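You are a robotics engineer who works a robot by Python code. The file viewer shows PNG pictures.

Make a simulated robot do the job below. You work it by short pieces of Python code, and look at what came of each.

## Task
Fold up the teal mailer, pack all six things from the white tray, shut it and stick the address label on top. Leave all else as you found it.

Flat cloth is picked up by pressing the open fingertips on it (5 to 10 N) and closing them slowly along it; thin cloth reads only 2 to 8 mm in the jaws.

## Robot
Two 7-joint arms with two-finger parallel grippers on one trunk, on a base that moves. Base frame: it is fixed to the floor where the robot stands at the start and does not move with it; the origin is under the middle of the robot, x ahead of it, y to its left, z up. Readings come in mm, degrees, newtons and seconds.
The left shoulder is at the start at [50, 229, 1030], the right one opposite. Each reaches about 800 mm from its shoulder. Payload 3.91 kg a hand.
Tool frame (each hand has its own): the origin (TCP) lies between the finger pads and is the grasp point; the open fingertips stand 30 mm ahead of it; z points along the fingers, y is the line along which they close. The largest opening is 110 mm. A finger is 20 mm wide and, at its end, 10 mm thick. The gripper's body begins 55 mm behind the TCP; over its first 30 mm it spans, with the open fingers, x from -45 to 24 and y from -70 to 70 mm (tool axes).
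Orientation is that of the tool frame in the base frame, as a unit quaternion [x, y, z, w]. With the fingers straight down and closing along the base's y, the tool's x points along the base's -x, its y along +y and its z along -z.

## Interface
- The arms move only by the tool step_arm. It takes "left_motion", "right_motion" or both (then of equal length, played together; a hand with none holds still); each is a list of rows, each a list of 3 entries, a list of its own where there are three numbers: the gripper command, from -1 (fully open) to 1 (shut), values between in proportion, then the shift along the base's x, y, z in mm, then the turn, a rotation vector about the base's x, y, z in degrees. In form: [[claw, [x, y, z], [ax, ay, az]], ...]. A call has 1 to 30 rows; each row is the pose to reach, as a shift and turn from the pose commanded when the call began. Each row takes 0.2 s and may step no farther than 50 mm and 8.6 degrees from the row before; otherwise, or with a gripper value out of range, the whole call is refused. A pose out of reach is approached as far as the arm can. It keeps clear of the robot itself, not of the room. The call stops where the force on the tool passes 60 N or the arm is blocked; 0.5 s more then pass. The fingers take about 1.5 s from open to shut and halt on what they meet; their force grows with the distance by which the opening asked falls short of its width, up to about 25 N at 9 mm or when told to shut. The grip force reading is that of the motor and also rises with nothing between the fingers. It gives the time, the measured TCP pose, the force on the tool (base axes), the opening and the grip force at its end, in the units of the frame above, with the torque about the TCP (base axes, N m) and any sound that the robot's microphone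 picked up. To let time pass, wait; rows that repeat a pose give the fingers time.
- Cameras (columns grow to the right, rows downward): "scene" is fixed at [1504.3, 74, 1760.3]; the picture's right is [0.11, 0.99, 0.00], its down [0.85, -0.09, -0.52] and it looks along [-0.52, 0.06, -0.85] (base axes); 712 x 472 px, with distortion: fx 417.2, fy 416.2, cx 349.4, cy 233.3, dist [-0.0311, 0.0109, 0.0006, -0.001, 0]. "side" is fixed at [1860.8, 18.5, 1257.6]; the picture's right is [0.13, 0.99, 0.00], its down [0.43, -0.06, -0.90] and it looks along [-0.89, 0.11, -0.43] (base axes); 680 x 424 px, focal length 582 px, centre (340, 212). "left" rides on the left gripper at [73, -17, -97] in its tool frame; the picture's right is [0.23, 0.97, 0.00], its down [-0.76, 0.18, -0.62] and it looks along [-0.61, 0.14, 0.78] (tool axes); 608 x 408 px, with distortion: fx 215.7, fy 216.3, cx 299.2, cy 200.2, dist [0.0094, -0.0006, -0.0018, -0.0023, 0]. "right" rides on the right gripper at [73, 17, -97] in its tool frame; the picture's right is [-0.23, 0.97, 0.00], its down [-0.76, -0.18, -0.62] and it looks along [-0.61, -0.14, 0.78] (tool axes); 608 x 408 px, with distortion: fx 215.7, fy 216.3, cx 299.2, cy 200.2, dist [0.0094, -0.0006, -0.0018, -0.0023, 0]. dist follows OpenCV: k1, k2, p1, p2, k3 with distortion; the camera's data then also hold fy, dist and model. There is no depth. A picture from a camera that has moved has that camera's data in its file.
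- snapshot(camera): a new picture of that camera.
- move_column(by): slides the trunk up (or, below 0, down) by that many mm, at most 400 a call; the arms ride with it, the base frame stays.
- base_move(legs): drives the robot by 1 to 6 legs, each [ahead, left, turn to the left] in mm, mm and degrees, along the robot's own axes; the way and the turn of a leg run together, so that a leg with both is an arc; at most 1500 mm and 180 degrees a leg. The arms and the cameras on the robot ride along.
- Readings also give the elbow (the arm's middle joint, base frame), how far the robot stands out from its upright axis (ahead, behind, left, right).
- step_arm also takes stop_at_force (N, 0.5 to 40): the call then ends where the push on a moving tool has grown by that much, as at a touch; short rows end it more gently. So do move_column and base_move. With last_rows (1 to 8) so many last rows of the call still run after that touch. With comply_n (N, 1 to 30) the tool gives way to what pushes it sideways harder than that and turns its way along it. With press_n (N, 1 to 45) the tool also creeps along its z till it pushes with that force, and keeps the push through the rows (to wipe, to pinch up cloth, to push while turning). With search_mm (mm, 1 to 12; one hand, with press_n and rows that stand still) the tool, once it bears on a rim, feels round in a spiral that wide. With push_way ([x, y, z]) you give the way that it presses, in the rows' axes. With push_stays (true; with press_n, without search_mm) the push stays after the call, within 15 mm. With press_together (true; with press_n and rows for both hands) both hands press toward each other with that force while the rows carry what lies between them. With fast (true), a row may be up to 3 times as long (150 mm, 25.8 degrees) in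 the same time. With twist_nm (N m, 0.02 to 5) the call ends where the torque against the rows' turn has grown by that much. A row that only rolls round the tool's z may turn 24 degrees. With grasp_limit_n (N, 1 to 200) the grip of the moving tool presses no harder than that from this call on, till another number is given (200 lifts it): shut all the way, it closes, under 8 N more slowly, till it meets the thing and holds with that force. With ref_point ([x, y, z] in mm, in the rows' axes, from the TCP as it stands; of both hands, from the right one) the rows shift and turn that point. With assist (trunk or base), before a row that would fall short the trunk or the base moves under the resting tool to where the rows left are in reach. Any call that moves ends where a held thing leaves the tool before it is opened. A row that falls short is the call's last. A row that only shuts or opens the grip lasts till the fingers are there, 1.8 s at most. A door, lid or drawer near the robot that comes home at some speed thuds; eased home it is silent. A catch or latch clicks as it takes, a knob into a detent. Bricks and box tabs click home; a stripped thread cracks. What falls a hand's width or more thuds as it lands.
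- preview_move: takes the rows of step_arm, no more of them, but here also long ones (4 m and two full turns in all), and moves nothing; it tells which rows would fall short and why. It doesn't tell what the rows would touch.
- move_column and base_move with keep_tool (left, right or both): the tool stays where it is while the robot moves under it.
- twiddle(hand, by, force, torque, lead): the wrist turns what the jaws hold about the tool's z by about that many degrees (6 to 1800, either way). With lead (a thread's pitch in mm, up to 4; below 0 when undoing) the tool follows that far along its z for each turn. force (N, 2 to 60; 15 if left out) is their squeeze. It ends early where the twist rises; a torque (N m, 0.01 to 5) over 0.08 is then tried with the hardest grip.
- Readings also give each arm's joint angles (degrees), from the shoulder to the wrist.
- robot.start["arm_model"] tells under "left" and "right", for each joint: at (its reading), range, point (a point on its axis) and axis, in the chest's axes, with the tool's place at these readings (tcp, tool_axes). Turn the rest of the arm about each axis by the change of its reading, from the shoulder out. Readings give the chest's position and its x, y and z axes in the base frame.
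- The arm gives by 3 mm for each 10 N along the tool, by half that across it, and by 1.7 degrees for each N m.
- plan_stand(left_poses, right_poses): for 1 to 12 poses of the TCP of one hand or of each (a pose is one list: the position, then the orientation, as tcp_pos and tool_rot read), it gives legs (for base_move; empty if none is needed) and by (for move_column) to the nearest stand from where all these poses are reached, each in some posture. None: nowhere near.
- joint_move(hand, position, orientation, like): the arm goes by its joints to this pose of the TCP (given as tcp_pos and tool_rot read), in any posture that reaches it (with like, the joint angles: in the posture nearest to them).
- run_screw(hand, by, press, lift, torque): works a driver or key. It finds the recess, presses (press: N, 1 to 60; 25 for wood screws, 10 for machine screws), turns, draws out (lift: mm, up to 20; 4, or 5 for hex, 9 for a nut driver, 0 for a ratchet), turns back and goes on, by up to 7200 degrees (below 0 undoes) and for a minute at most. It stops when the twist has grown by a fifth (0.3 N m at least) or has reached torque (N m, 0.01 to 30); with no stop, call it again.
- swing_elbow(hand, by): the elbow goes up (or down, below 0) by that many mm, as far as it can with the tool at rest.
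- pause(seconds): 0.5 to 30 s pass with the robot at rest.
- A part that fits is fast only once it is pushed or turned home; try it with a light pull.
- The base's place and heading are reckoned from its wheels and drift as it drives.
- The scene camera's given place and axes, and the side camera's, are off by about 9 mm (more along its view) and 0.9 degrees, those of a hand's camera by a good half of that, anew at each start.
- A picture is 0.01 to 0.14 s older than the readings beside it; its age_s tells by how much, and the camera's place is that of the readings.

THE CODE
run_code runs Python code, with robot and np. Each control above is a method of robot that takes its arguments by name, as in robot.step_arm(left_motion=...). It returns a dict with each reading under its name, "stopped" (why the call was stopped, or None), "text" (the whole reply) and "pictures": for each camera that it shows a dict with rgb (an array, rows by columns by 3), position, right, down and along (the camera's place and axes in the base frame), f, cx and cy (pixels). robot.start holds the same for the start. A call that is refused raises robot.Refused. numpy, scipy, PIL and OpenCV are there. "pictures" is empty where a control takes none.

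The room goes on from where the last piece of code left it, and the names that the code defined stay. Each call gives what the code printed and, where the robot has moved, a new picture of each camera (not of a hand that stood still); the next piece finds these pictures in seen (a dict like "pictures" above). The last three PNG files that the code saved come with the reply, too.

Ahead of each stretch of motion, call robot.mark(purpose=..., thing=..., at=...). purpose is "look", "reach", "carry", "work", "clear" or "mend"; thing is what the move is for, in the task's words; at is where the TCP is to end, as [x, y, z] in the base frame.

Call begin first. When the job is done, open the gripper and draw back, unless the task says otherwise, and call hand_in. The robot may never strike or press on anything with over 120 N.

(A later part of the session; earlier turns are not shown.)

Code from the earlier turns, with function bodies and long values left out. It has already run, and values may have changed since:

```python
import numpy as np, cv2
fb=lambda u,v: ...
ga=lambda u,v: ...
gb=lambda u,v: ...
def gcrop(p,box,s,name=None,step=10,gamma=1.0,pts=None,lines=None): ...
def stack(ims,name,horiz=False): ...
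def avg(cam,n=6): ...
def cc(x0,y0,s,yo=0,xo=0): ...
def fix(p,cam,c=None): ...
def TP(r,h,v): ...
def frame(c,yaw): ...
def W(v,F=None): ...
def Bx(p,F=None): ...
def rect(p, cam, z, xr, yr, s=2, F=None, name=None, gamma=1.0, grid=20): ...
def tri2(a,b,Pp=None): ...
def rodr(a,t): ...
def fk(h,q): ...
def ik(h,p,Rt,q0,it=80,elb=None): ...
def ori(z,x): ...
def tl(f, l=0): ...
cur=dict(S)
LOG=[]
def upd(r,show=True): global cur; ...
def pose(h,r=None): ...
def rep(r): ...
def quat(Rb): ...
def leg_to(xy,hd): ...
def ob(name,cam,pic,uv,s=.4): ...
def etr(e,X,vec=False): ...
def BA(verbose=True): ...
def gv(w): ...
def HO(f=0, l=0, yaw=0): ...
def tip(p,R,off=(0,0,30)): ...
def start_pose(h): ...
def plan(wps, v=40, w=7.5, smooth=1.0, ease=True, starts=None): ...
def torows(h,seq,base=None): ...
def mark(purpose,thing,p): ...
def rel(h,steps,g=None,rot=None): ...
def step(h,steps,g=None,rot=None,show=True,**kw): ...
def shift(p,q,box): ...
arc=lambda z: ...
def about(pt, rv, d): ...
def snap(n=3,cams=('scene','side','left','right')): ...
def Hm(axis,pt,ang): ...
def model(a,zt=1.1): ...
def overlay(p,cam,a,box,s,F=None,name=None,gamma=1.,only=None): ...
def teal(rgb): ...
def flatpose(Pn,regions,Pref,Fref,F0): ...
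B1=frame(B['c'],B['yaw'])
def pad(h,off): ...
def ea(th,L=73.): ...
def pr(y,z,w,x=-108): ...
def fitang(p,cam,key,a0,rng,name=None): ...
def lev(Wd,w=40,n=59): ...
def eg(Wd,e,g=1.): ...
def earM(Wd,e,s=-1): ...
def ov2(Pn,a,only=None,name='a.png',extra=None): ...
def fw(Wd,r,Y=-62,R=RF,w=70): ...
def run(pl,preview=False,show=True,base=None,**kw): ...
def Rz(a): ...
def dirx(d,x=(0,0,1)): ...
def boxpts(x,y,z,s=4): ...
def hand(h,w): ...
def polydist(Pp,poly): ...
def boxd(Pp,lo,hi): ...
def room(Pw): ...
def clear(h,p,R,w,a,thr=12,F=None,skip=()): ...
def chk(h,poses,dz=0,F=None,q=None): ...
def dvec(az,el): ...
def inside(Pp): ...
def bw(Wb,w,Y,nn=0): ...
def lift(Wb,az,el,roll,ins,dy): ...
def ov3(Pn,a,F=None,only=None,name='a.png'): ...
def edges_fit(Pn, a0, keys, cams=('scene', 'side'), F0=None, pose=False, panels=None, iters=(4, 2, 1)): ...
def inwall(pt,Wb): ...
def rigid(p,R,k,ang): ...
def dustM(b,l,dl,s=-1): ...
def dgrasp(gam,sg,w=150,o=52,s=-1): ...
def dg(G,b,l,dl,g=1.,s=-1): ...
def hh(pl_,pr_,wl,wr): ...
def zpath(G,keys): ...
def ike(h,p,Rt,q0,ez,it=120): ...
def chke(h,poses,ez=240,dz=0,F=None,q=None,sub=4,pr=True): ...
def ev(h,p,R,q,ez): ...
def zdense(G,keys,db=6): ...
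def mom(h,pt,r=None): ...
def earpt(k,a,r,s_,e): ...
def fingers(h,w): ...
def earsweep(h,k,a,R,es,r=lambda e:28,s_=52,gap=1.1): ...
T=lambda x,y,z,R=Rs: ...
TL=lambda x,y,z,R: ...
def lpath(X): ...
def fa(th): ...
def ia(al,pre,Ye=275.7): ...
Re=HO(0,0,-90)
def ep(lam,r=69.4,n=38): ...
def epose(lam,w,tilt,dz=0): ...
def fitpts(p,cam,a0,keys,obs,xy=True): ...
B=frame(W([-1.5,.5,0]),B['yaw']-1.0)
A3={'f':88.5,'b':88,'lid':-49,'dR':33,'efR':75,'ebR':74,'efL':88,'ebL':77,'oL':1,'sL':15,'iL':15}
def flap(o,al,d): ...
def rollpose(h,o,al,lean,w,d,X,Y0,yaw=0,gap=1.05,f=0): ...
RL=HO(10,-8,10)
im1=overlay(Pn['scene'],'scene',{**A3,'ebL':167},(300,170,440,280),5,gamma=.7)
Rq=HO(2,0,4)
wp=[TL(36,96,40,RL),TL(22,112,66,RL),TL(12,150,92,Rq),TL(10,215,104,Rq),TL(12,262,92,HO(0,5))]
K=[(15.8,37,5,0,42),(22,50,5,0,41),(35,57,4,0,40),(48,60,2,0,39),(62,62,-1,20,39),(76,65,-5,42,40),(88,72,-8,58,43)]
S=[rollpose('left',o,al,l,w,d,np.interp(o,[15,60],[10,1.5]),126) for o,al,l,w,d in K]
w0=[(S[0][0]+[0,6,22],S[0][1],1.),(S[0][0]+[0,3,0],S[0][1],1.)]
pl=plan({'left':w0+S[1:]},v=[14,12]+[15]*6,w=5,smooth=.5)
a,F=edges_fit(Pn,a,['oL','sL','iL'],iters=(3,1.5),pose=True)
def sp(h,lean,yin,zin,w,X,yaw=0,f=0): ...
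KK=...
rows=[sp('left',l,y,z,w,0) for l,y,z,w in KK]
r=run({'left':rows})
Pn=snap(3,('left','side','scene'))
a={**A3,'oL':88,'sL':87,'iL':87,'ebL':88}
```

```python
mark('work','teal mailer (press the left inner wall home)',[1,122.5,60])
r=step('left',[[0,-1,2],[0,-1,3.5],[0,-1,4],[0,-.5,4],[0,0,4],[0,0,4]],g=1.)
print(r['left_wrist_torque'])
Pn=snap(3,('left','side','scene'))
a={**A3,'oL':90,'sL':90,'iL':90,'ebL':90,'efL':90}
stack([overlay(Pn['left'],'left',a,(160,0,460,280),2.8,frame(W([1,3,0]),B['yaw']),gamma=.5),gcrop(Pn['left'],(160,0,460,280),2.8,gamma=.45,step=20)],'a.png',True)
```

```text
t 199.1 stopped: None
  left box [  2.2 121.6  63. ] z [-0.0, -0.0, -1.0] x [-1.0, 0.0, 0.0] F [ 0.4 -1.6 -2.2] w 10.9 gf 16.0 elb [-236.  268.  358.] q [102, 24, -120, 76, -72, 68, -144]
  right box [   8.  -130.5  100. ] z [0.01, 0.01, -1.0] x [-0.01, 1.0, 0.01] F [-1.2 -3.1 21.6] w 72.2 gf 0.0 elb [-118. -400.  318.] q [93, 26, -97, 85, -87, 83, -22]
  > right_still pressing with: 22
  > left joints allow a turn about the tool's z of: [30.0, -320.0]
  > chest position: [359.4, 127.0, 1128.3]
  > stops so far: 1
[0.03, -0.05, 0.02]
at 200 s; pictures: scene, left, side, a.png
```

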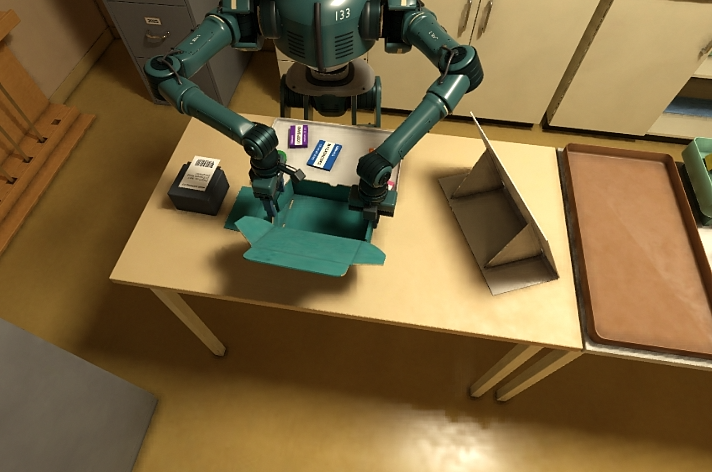

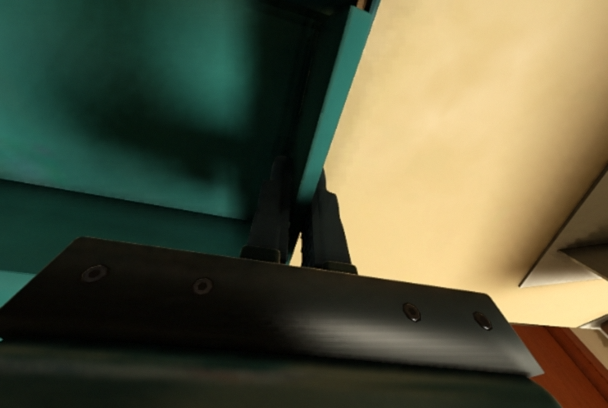

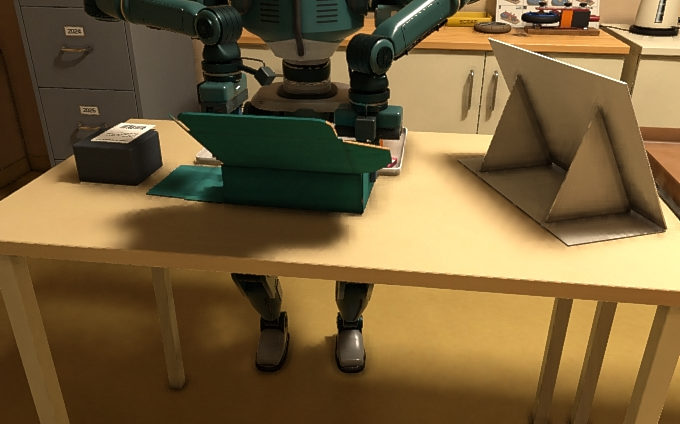

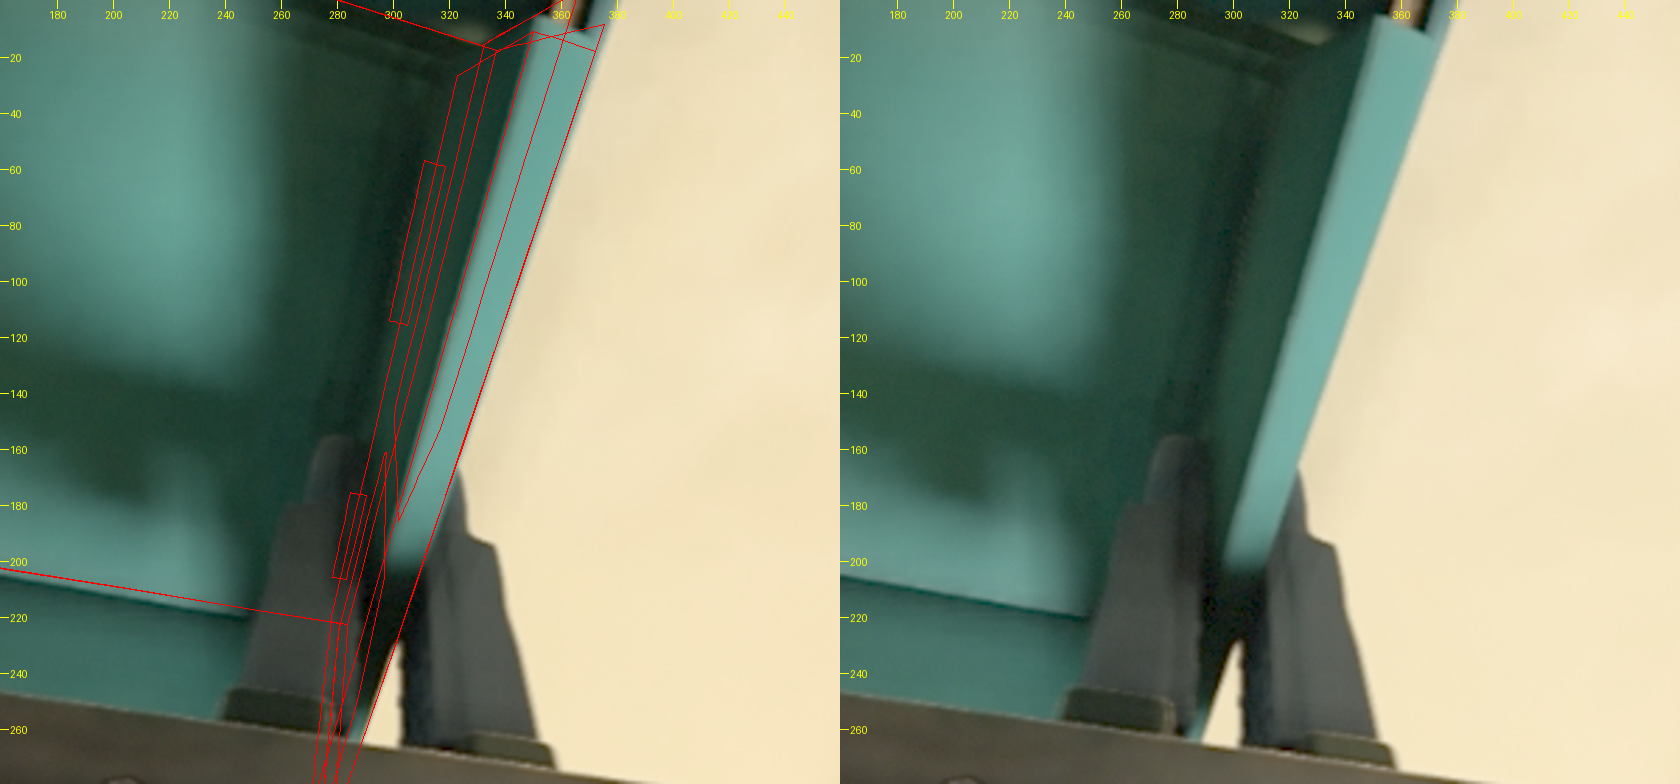

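```python
r=step('left',[[0,0,-3],[0,0,-6],[0,0,-9],[0,0,-11],[0,0,-11],[0,0,-11]],press_n=25,push_way=[0,0,-1])
print(r['left_wrist_torque'])
Pn=snap(3,('left','side','scene'))
stack([overlay(Pn['left'],'left',a,(160,0,460,280),2.8,frame(W([1,3,0]),B['yaw']),gamma=.5),gcrop(Pn['left'],(220,0,400,180),4.3,gamma=.4,step=20)],'a.png',True)
```

```text
t 201.8 stopped: None
  left box [  2.4 123.6  59.8] z [0.0, 0.0, -1.0] x [-1.0, 0.0, -0.0] F [-6.4  5.  25.1] w 8.4 gf 24.8 elb [-236.  269.  354.] q [101, 24, -120, 75, -73, 68, -144]
  right box [   8.5 -128.6  100.3] z [0.01, 0.01, -1.0] x [-0.02, 1.0, 0.01] F [ 2.7 -2.9 21.7] w 72.2 gf 0.0 elb [-119. -401.  317.] q [92, 25, -97, 85, -87, 83, -22]
  > left_mean force: [-5.24, 6.98, 27.11]
  > right_mean force: [2.04, -2.64, 22.71]
  > right_still pressing with: 22
  > left joints allow a turn about the tool's z of: [30.0, -320.0]
  > chest position: [357.7, 127.0, 1128.3]
  > stops so far: 1
[0.19, 0.16, 0.02]
at 202 s; pictures: scene, left, side, a.png
```

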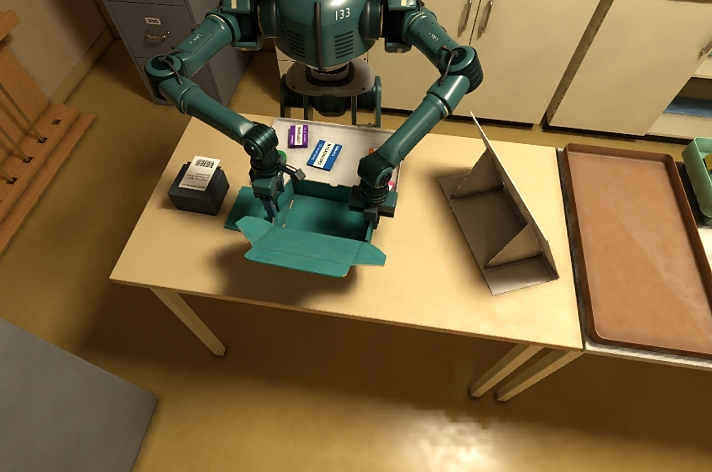

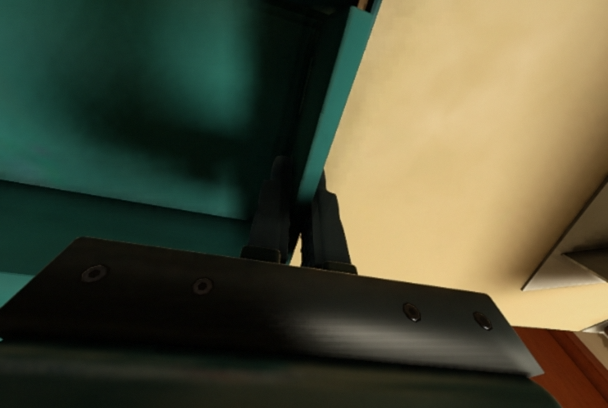

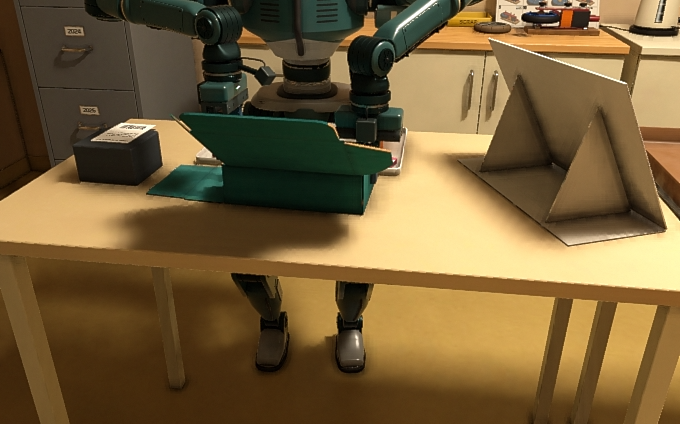

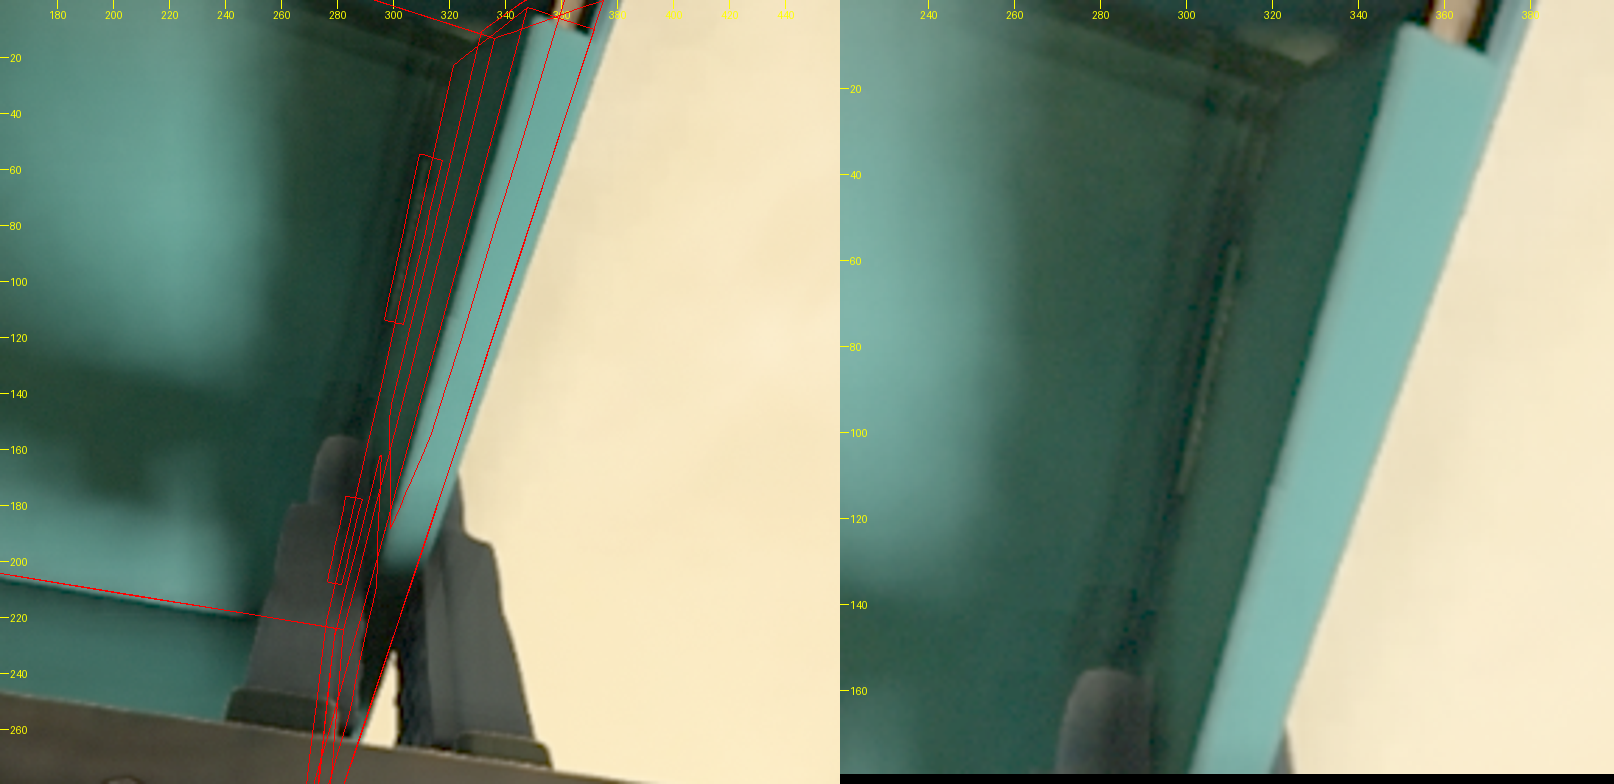

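```python
for r_ in LOG[-3:]: print([l for l in r_['text'].split('\n') if not l.startswith(('left_','right_','chest','stands','trunk','robot x','left j','right j'))],[k for k in r_ if 'sound' in k or 'hear' in k or 'mic' in k])
print(r['text'])
stack([gcrop(Pn['side'],(335,140,400,225),9,gamma=.6),gcrop(Pn['scene'],(345,180,400,255),10,gamma=.6)],'a.png',True)
```

```text
['time: 196.6', 'stops so far: 1'] []
['time: 199.1', 'stops so far: 1'] []
['time: 201.8', 'stops so far: 1'] []
time: 201.8
left_tcp_pos: [923.8, 197.2, 879.8]
left_tool_rot: [0.159, 0.987, 0.001, 0.001]
left_force: [-4.5, 6.7, 25.1]
left_mean force: [-5.24, 6.98, 27.11]
left_wrist_torque: [0.19, 0.16, 0.02]
left_grip_width: 8.4
left_gripper_force: 24.8
left_joint angles: [100.8, 24.0, -120.3, 75.1, -72.7, 68.4, -144.5]
left_elbow: [743.4, 409.9, 1174.4]
right_tcp_pos: [850.6, -44.2, 920.3]
right_tool_rot: [0.805, 0.593, 0.009, 0.001]
right_force: [1.7, -3.6, 21.7]
right_mean force: [2.04, -2.64, 22.71]
right_still pressing with: 22
right_wrist_torque: [-0.06, -0.08, 0.03]
right_grip_width: 72.2
right_gripper_force: 0.0
right_joint angles: [92.5, 25.3, -97.4, 84.6, -87.4, 83.1, -22.2]
right_elbow: [643.8, -263.3, 1137.0]
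left joints allow a turn about the tool's z of: [30.0, -320.0]
trunk travel left (down, up): [-349.0, 154.0]
robot x, y, heading: [362.4, 125.9, -8.4]
stands out: [593.0, 295.0, 414.0, 409.0]
chest position: [357.7, 127.0, 1128.3]
chest axes: [[0.9888, -0.1492, 0.0044], [0.1492, 0.9888, 0.0], [-0.0043, 0.0007, 1.0]]
stops so far: 1
at 202 s; pictures: a.png
```

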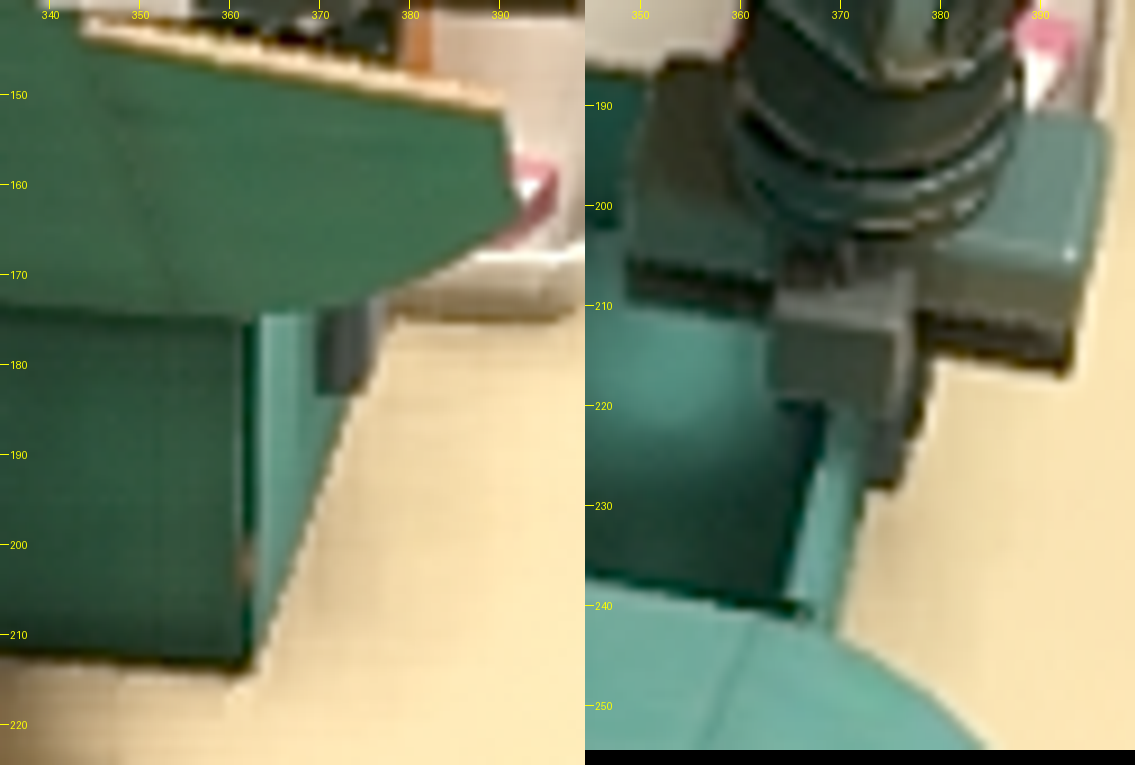

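```python
r=step('left',[[0,0,0],[0,0,-1],[0,0,-3],[0,0,-5],[0,0,-6],[0,0,-6]],g=1.,grasp_limit_n=10)
Pn=snap(3,('left','side','scene'))
stack([gcrop(Pn['left'],(160,0,460,280),2.8,gamma=.5,step=20),gcrop(Pn['left'],(220,0,400,180),4.3,gamma=.4,step=20)],'a.png',True)
```

```text
t 203.1 stopped: None
  left box [  3.2 123.9  47.2] z [0.01, 0.0, -1.0] x [-1.0, 0.0, -0.01] F [-0.4  4.4 13.9] w 8.8 gf 9.6 elb [-231.  271.  349.] q [100, 24, -121, 75, -73, 67, -144]
  right box [   8.5 -128.5  100.3] z [0.01, 0.01, -1.0] x [-0.01, 1.0, 0.01] F [ 0.2 -3.1 22.9] w 72.2 gf 0.0 elb [-123. -404.  319.] q [93, 25, -97, 85, -87, 83, -22]
  > right_still pressing with: 22
  > left joints allow a turn about the tool's z of: [30.0, -320.0]
  > chest position: [358.1, 125.8, 1127.8]
  > stops so far: 1
at 203 s; pictures: scene, left, side, a.png
```

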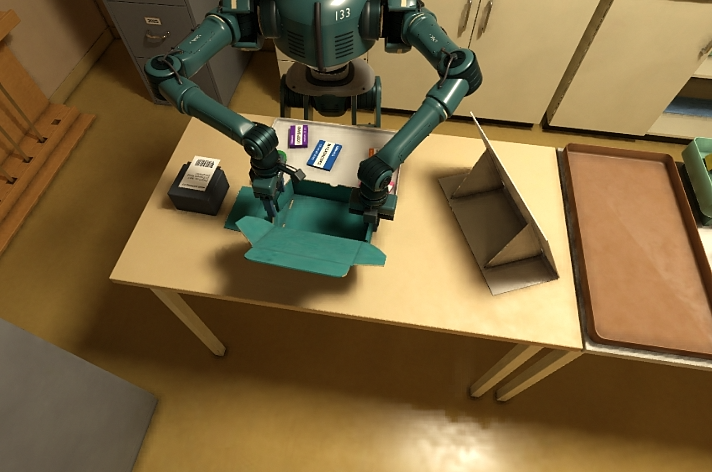

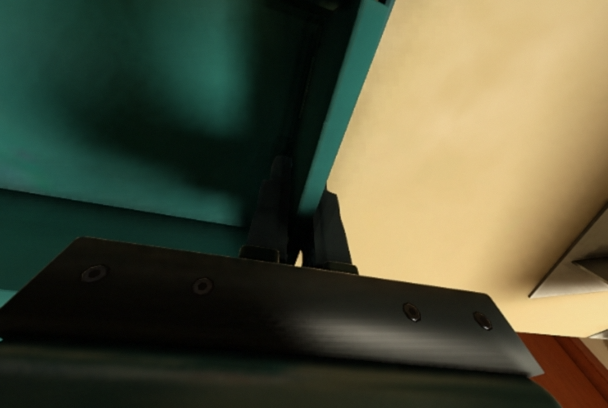

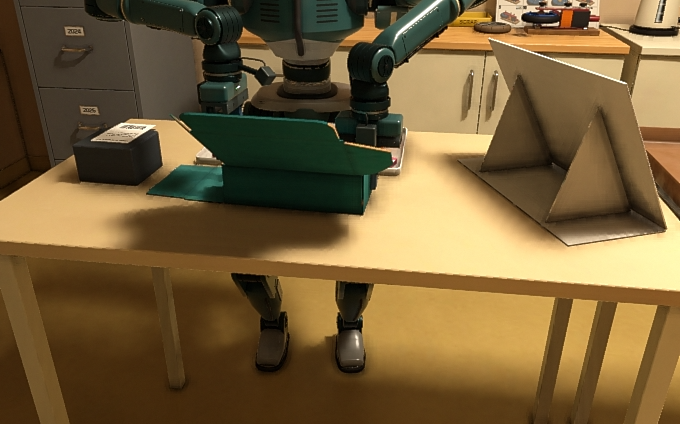

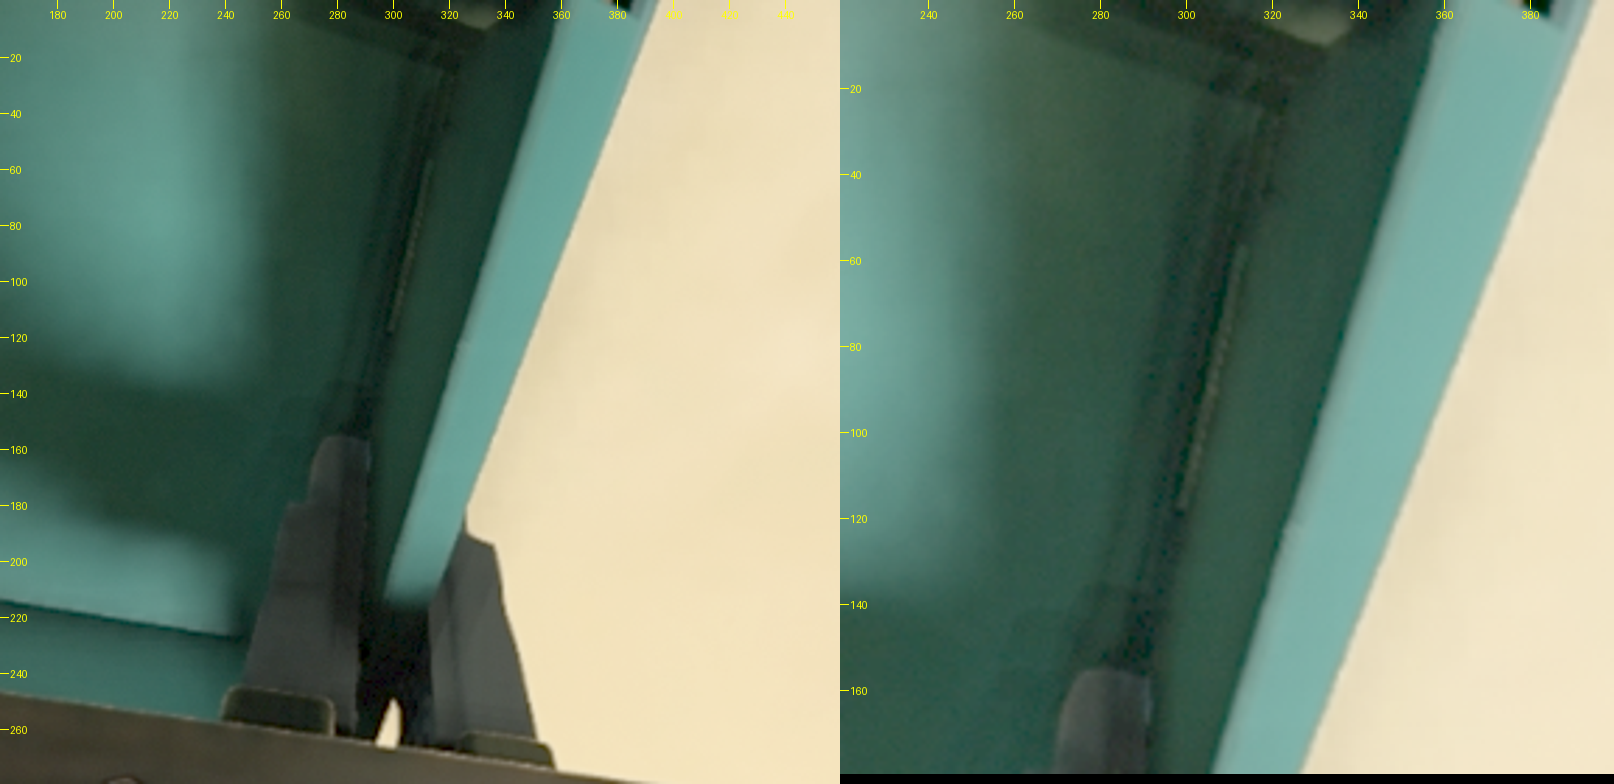

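```python
mark('clear','teal mailer (left side wall)',[2,123,60])
r=step('left',[[0,1,5],[0,1.5,9],[0,1.5,11],[0,1.5,11],[0,1.5,11],[0,1.5,11]],g=gv(36),grasp_limit_n=200)
Pn=snap(3,('left','side','scene'))
stack([overlay(Pn['left'],'left',a,(160,0,460,280),2.8,frame(W([1,3,0]),B['yaw']),gamma=.5),gcrop(Pn['left'],(200,0,400,200),3.9,gamma=.4,step=20)],'a.png',True)
```

```text
t 204.4 stopped: None
  left box [  2.4 122.6  51.7] z [-0.0, -0.01, -1.0] x [-1.0, -0.0, 0.0] F [ 0.6 -1.1 -1.7] w 36.4 gf 0.4 elb [-234.  271.  348.] q [100, 24, -120, 76, -73, 68, -144]
  right box [   8.7 -128.5  100.3] z [0.02, 0.01, -1.0] x [-0.01, 1.0, 0.01] F [-2.5 -2.4 22.5] w 72.2 gf 0.2 elb [-123. -404.  319.] q [93, 25, -97, 85, -88, 83, -22]
  > left_mean force: [-0.36, -1.62, -0.76]
  > right_mean force: [-2.96, -2.81, 22.05]
  > right_still pressing with: 22
  > left joints allow a turn about the tool's z of: [30.0, -320.0]
  > chest position: [359.6, 126.6, 1128.6]
  > stops so far: 1
at 204 s; pictures: scene, left, side, a.png
```

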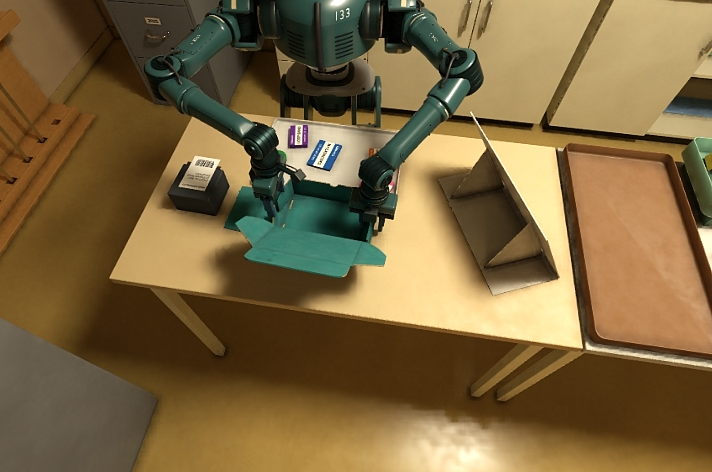

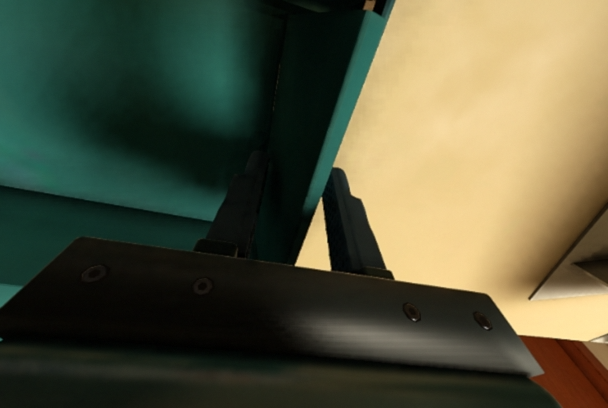

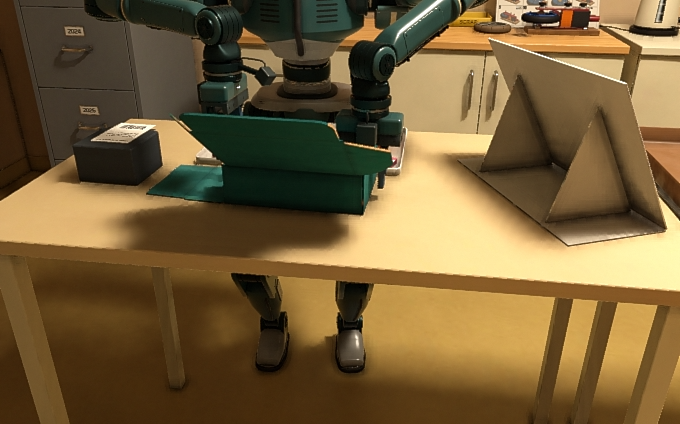

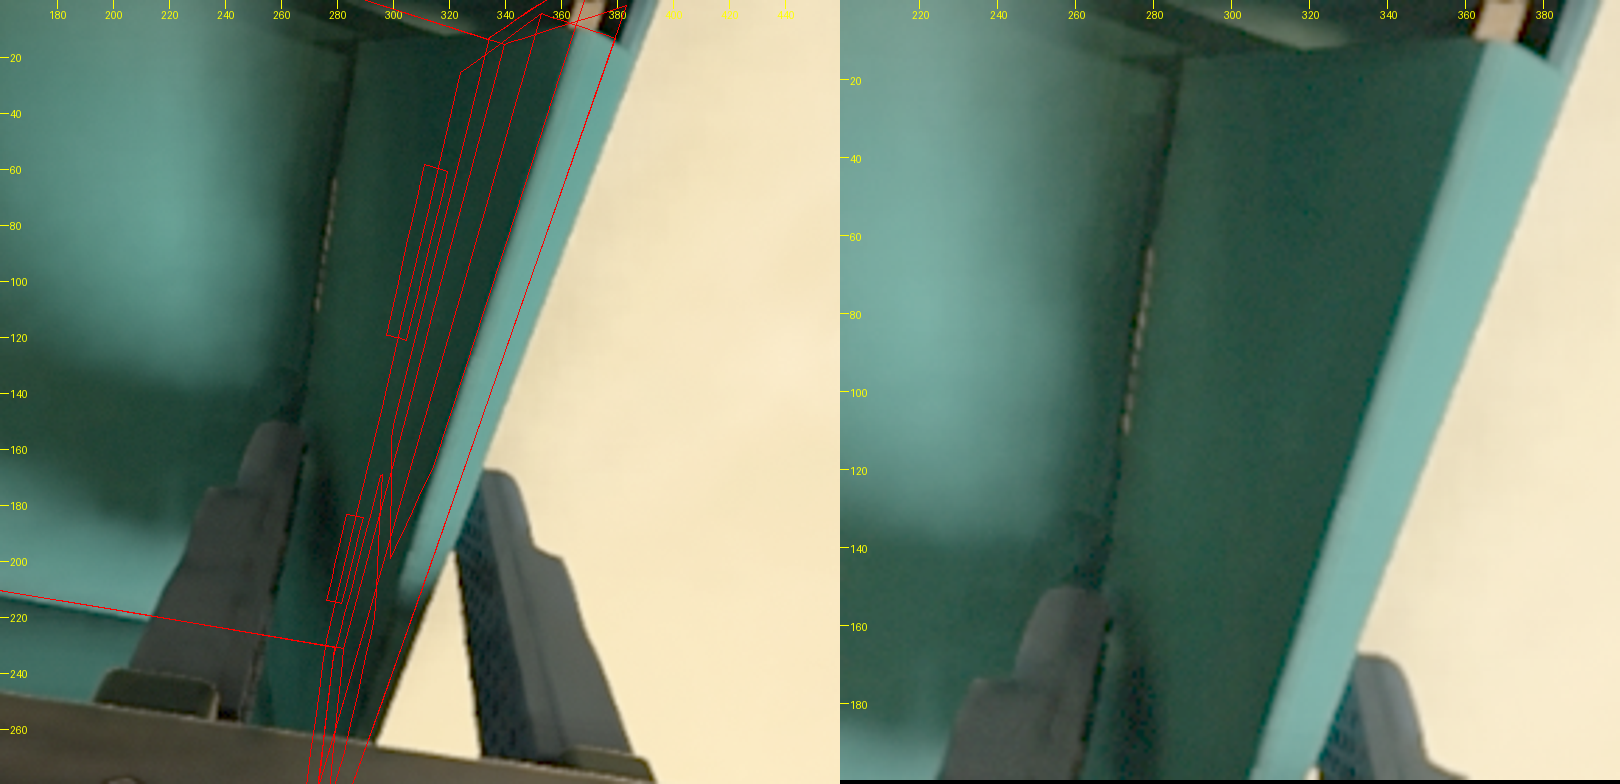

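```python
A4={**A3,'oL':90,'sL':90,'iL':90,'ebL':90,'efL':90}
Rt=HO(-25,0)
for z in(28,17,14):
    p=tip([-44,123,z],Rt);print(z,p.round(),'block corner',(p+Rt@[-45,0,-55]).round(1),clear('left',p-[0,3,0],Rt,9,A4,thr=10,skip=('iL','oL','efL','ebL')))
q=chk('left',[(tip([-20,123,26],HO(-12,0)),HO(-12,0)),(tip([-44,123,28],Rt),Rt),(tip([-44,123,0],Rt),Rt)])
```

```text
28 [-31. 123.  55.] block corner [ 32.7 123.   86. ] [('fp', 'sL', 1.5), ('fm', 'sL', 1.0)]
17 [-31. 123.  44.] block corner [ 32.7 123.   75. ] [('fp', 'sL', 1.5), ('carp', 'sL', 3.9), ('fm', 'sL', 1.0), ('carm', 'sL', 3.9), ('block', 'sL', 0.0)]
14 [-31. 123.  41.] block corner [ 32.7 123.   72. ] [('fp', 'bot', 7.8), ('fp', 'sL', 1.5), ('fp', 'table', 9.8), ('carp', 'sL', 0.9), ('fm', 'bot', 7.6), ('fm', 'sL', 1.0), ('fm', 'table', 9.8), ('carm', 'sL', 0.9), ('rail', 'sL', 7.4), ('block', 'sL', 0.0)]
[-14. 123.  55.] q [  98.   21. -119.   67.  -65.   80. -150.] err 0.1 reach 531 elbO [-288.  307.  342.] {}
[-31. 123.  55.] q [  95.   16. -120.   57.  -59.   92. -155.] err 0.1 reach 555 elbO [-280.  283.  325.] {}
[-31. 123.  27.] q [  92.   15. -120.   55.  -60.   90. -156.] err 0.0 reach 560 elbO [-278.  277.  309.] {}
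at 204 s; pictures: none, as the robot has not moved
```

```python
Rt=HO(-26,0)
mark('mend','teal mailer (press the left wall home)',tip([-44,123,18],Rt))
pl=plan({'left':[(tip([-22,123,27],HO(-13,0)),HO(-13,0),gv(36)),(tip([-44,123,26],Rt),Rt,gv(36))]},v=14,w=6)['left']
n=len(pl);pl=[(p,R,gv(36) if i<n-3 else gv(22)) for i,(p,R,g) in enumerate(pl)]
pl+=[(pl[-1][0],Rt,1.)]*4
r=run({'left':pl})
r=step('left',[[0,0,-3],[0,0,-7],[0,0,-11],[0,0,-15],[0,0,-19],[0,0,-22],[0,0,-22],[0,0,-22],[0,0,-22]],g=1.,grasp_limit_n=10,press_n=36,push_way=[0,0,-1])
print(pad('left',(-45,0,-55)),pad('left',(0,0,30)),np.array(r['left_wrist_torque'])@B['R'])
Pn=snap(3,('left','side','scene'))
stack([gcrop(Pn['left'],(160,0,460,280),2.8,gamma=.5,step=20),gcrop(Pn['side'],(320,100,420,225),6,gamma=.6)],'a.png',True)
```

```text
t 207.3 stopped: None
  left box [-30.4 122.9  51.1] z [-0.44, 0.0, -0.9] x [-0.9, -0.0, 0.44] F [ 2.5 -3.   1. ] w 8.3 gf 25.3 elb [-211.  230.  320.] q [94, 15, -118, 55, -60, 94, -156]
  right box [   8.7 -128.   100.3] z [0.01, 0.01, -1.0] x [-0.02, 1.0, 0.01] F [-1.7 -3.  22. ] w 71.8 gf 0.0 elb [-123. -404.  319.] q [93, 25, -97, 85, -88, 83, -22]
  > left_mean force: [0.83, -3.53, -0.17]
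  > right_mean force: [-2.82, -2.02, 22.72]
  > right_still pressing with: 22
  > left joints allow a turn about the tool's z of: [10.0, -330.0]
  > chest position: [359.7, 126.5, 1128.6]
  > stops so far: 1
t 209.3 stopped: None
  left box [-28.3 124.4  36.8] z [-0.38, 0.0, -0.92] x [-0.92, 0.0, 0.38] F [-7.   1.3 35.6] w 9.1 gf 9.7 elb [-211.  235.  312.] q [92, 16, -118, 57, -62, 89, -155]
  right box [   8.4 -128.6  100.2] z [0.01, 0.02, -1.0] x [-0.01, 1.0, 0.02] F [ 4.4 -1.2 21.1] w 72.1 gf 0.1 elb [-118. -403.  319.] q [92, 25, -97, 84, -88, 83, -22]
  > left_mean force: [-6.41, 2.71, 36.04]
  > right_mean force: [3.81, -2.2, 21.18]
  > right_still pressing with: 22
  > left joints allow a turn about the tool's z of: [10.0, -330.0]
  > chest position: [356.6, 126.6, 1128.0]
  > heard: click, click
  > stops so far: 1
[ 34.2 124.   70.6] [-39.7 124.5   9.1] [ 0.1 -1.7 -0. ]
at 209 s; pictures: scene, left, side, a.png
```

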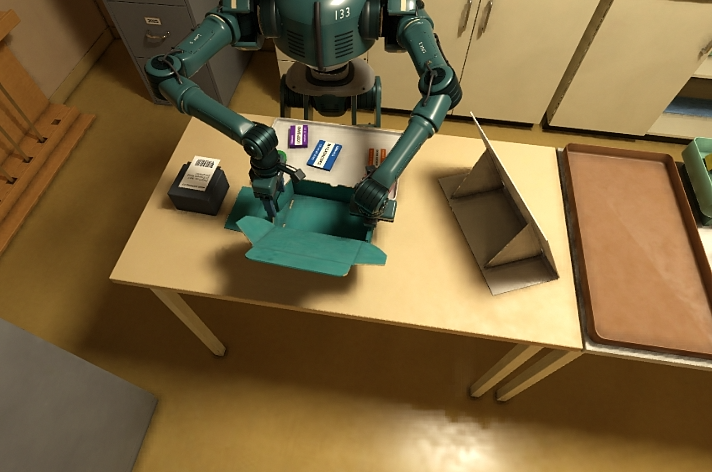

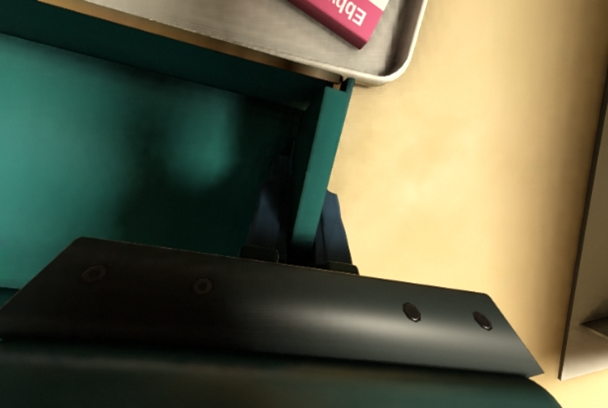

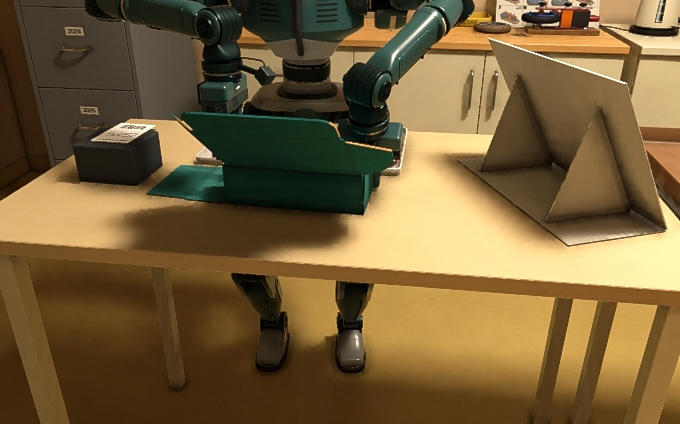

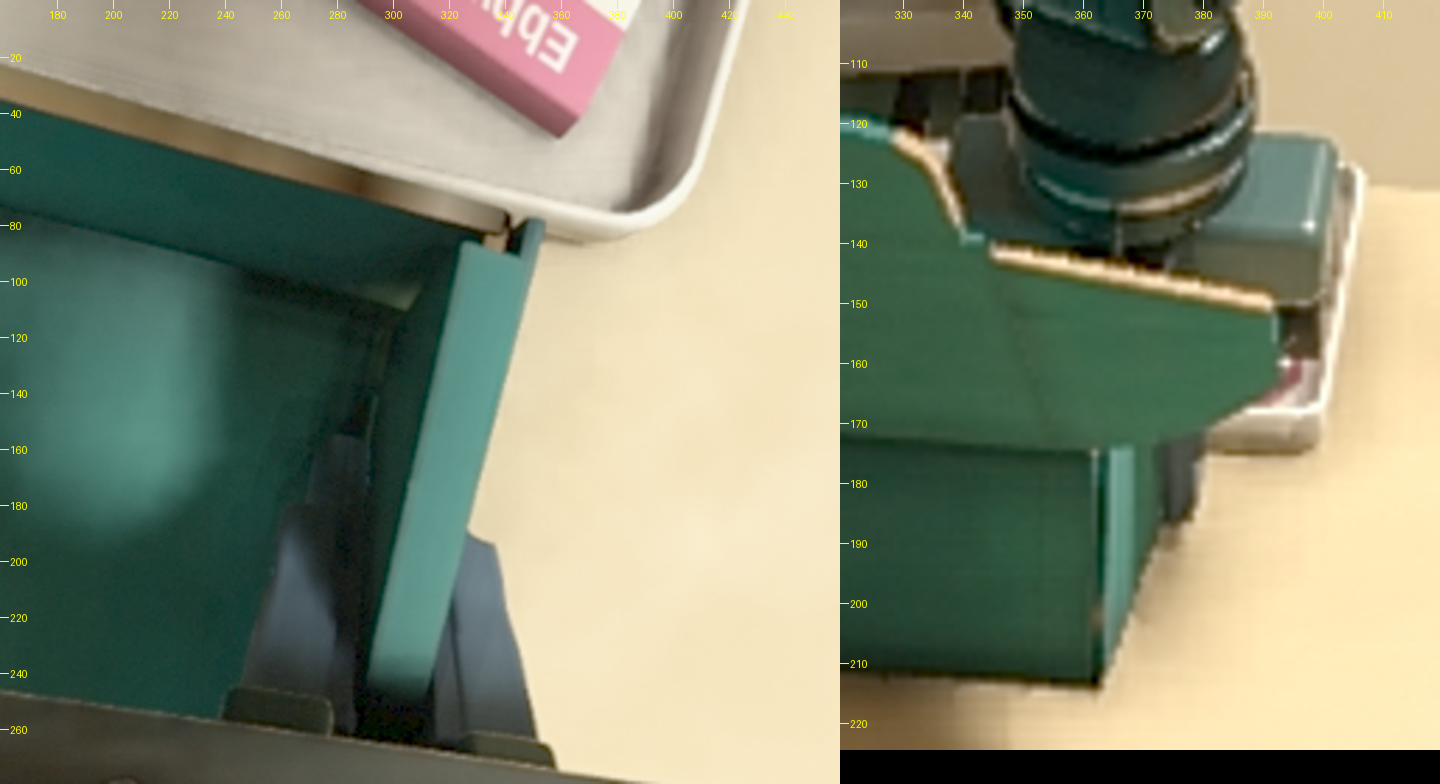

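```python
A4={**A3,'oL':90,'sL':90,'iL':90,'ebL':90,'efL':90,'f':87,'b':86}
pR,RR0=start_pose('right');b0=(pR+[0,1.5,-14],RR0)
mark('reach','teal mailer (right ears)',tip([1,-154,28],Re))
wp=[(pR+[0,0,14],Re,gv(72)),(tip([2,-152,86],Re),Re,gv(56)),(tip([1,-156,60],Re),Re,gv(48))]
r=run(plan({'right':wp},v=[14,16,16],starts={'right':b0},smooth=.5),base={'right':b0})
Pn=snap(3,('right','side','scene'))
a,F=edges_fit(Pn,A4,['b','lid','f','ebR','efR'],iters=(3,1.5),pose=True)
stack([overlay(Pn['right'],'right',A4,(100,20,500,260),2.6,gamma=.6),overlay(Pn['scene'],'scene',a,(170,150,420,310),3.2,F,gamma=.7)],'a.png',True)
print(Bx(W([-100,-283,0],B1)),Bx(W([-212,-272,0],B1)))
```

```text
t 212.3 stopped: None
  left box [-28.1 124.4  36.6] z [-0.38, 0.0, -0.92] x [-0.92, 0.0, 0.38] F [-8.1  0.5 36.3] w 9.1 gf 9.9 elb [-211.  237.  312.] q [93, 17, -118, 57, -62, 89, -155]
  right box [   0.8 -158.3   86.6] z [-0.01, -0.01, -1.0] x [-0.0, 1.0, -0.01] F [ 1.1 -0.5  0.8] w 48.1 gf 0.1 elb [-124. -428.  315.] q [92, 30, -98, 88, -88, 84, -22]
  > right joints allow a turn about the tool's z of: [190.0, -150.0]
  > chest position: [357.2, 125.7, 1128.4]
  > stops so far: 1
{'b': 85.9, 'lid': -46.6, 'f': 90.6, 'ebR': 63.4, 'efR': 71.5} [-3.6  1.4  0.1]
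[  40.8 -304.3    0. ] [ -71.7 -308.5    0. ]
at 212 s; pictures: scene, right, side, a.png
```

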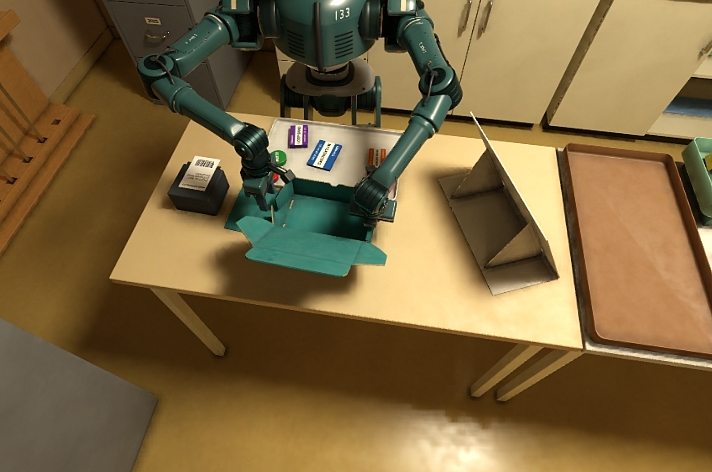

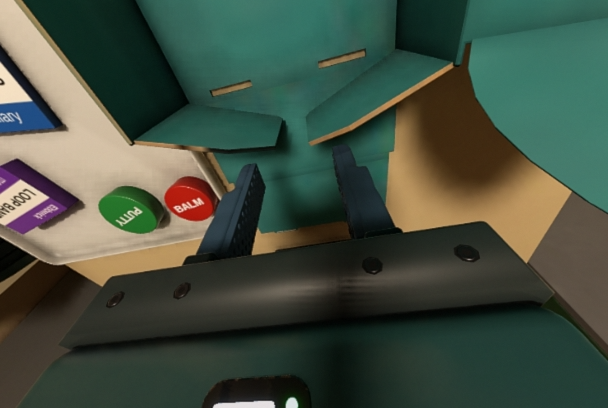

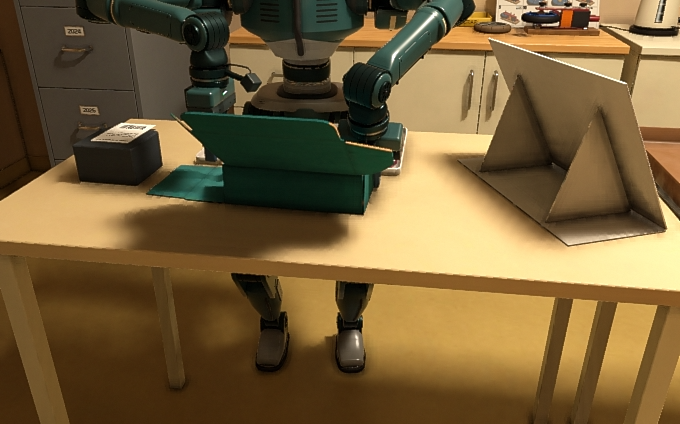

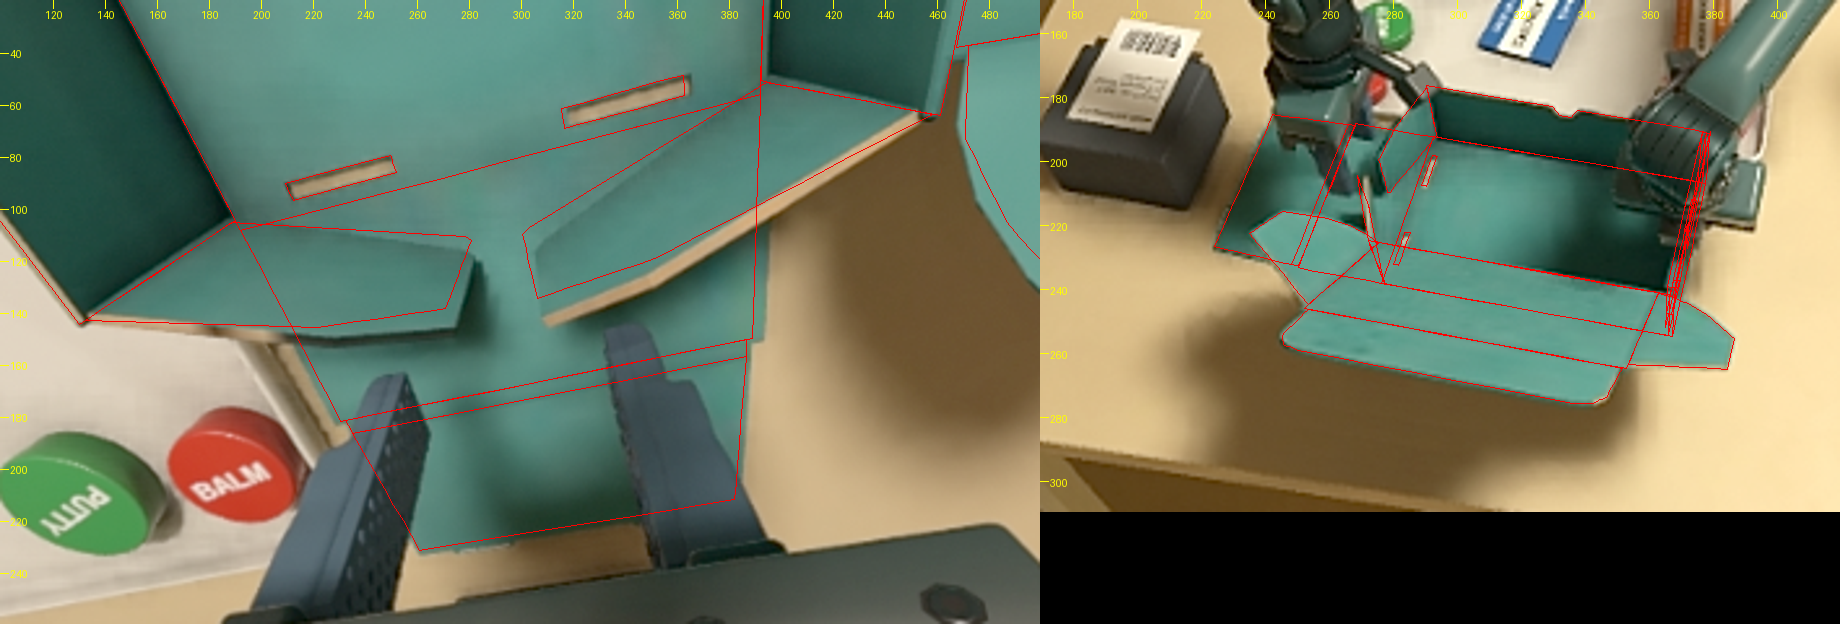

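```python
E=lambda y,z,w:(tip([.5,y,z],Re),Re,gv(w))
rows=[E(-157,48,48),E(-156,36,48),E(-150,29,48),E(-136,28,48),E(-120,28,48),E(-104,28,52),E(-92,28,62),E(-85,28,76),E(-81,28,90),E(-80,28,102),E(-80,28,110),E(-80,28,110),E(-80,28,110),E(-80,28,110)]
mark('work','teal mailer (crease the right ears further in)',rows[-1][0])
r=run({'right':rows})
Pn=snap(2,('right','scene'))
stack([overlay(Pn['right'],'right',{**A4,'efR':168,'ebR':168},(60,0,560,280),2.2,gamma=.6),gcrop(Pn['scene'],(240,160,330,260),6,gamma=.7)],'a.png',True)
```

```text
t 215.1 stopped: None
  left box [-27.8 124.3  36.4] z [-0.38, 0.0, -0.92] x [-0.92, 0.0, 0.38] F [-8.2  1.  35.6] w 9.1 gf 10.3 elb [-211.  237.  312.] q [93, 16, -118, 57, -62, 89, -155]
  right box [  1.4 -79.9  59.3] z [-0.01, -0.0, -1.0] x [0.0, 1.0, -0.0] F [-0.7  0.4 -0.3] w 109.5 gf 0.1 elb [-109. -352.  296.] q [88, 16, -98, 77, -90, 82, -19]
  > left_mean force: [-7.85, 3.34, 34.91]
  > right_mean force: [-0.19, -0.02, -0.06]
  > right joints allow a turn about the tool's z of: [190.0, -150.0]
  > chest position: [357.2, 125.7, 1128.4]
  > stops so far: 1
at 215 s; pictures: scene, right, side, a.png
```

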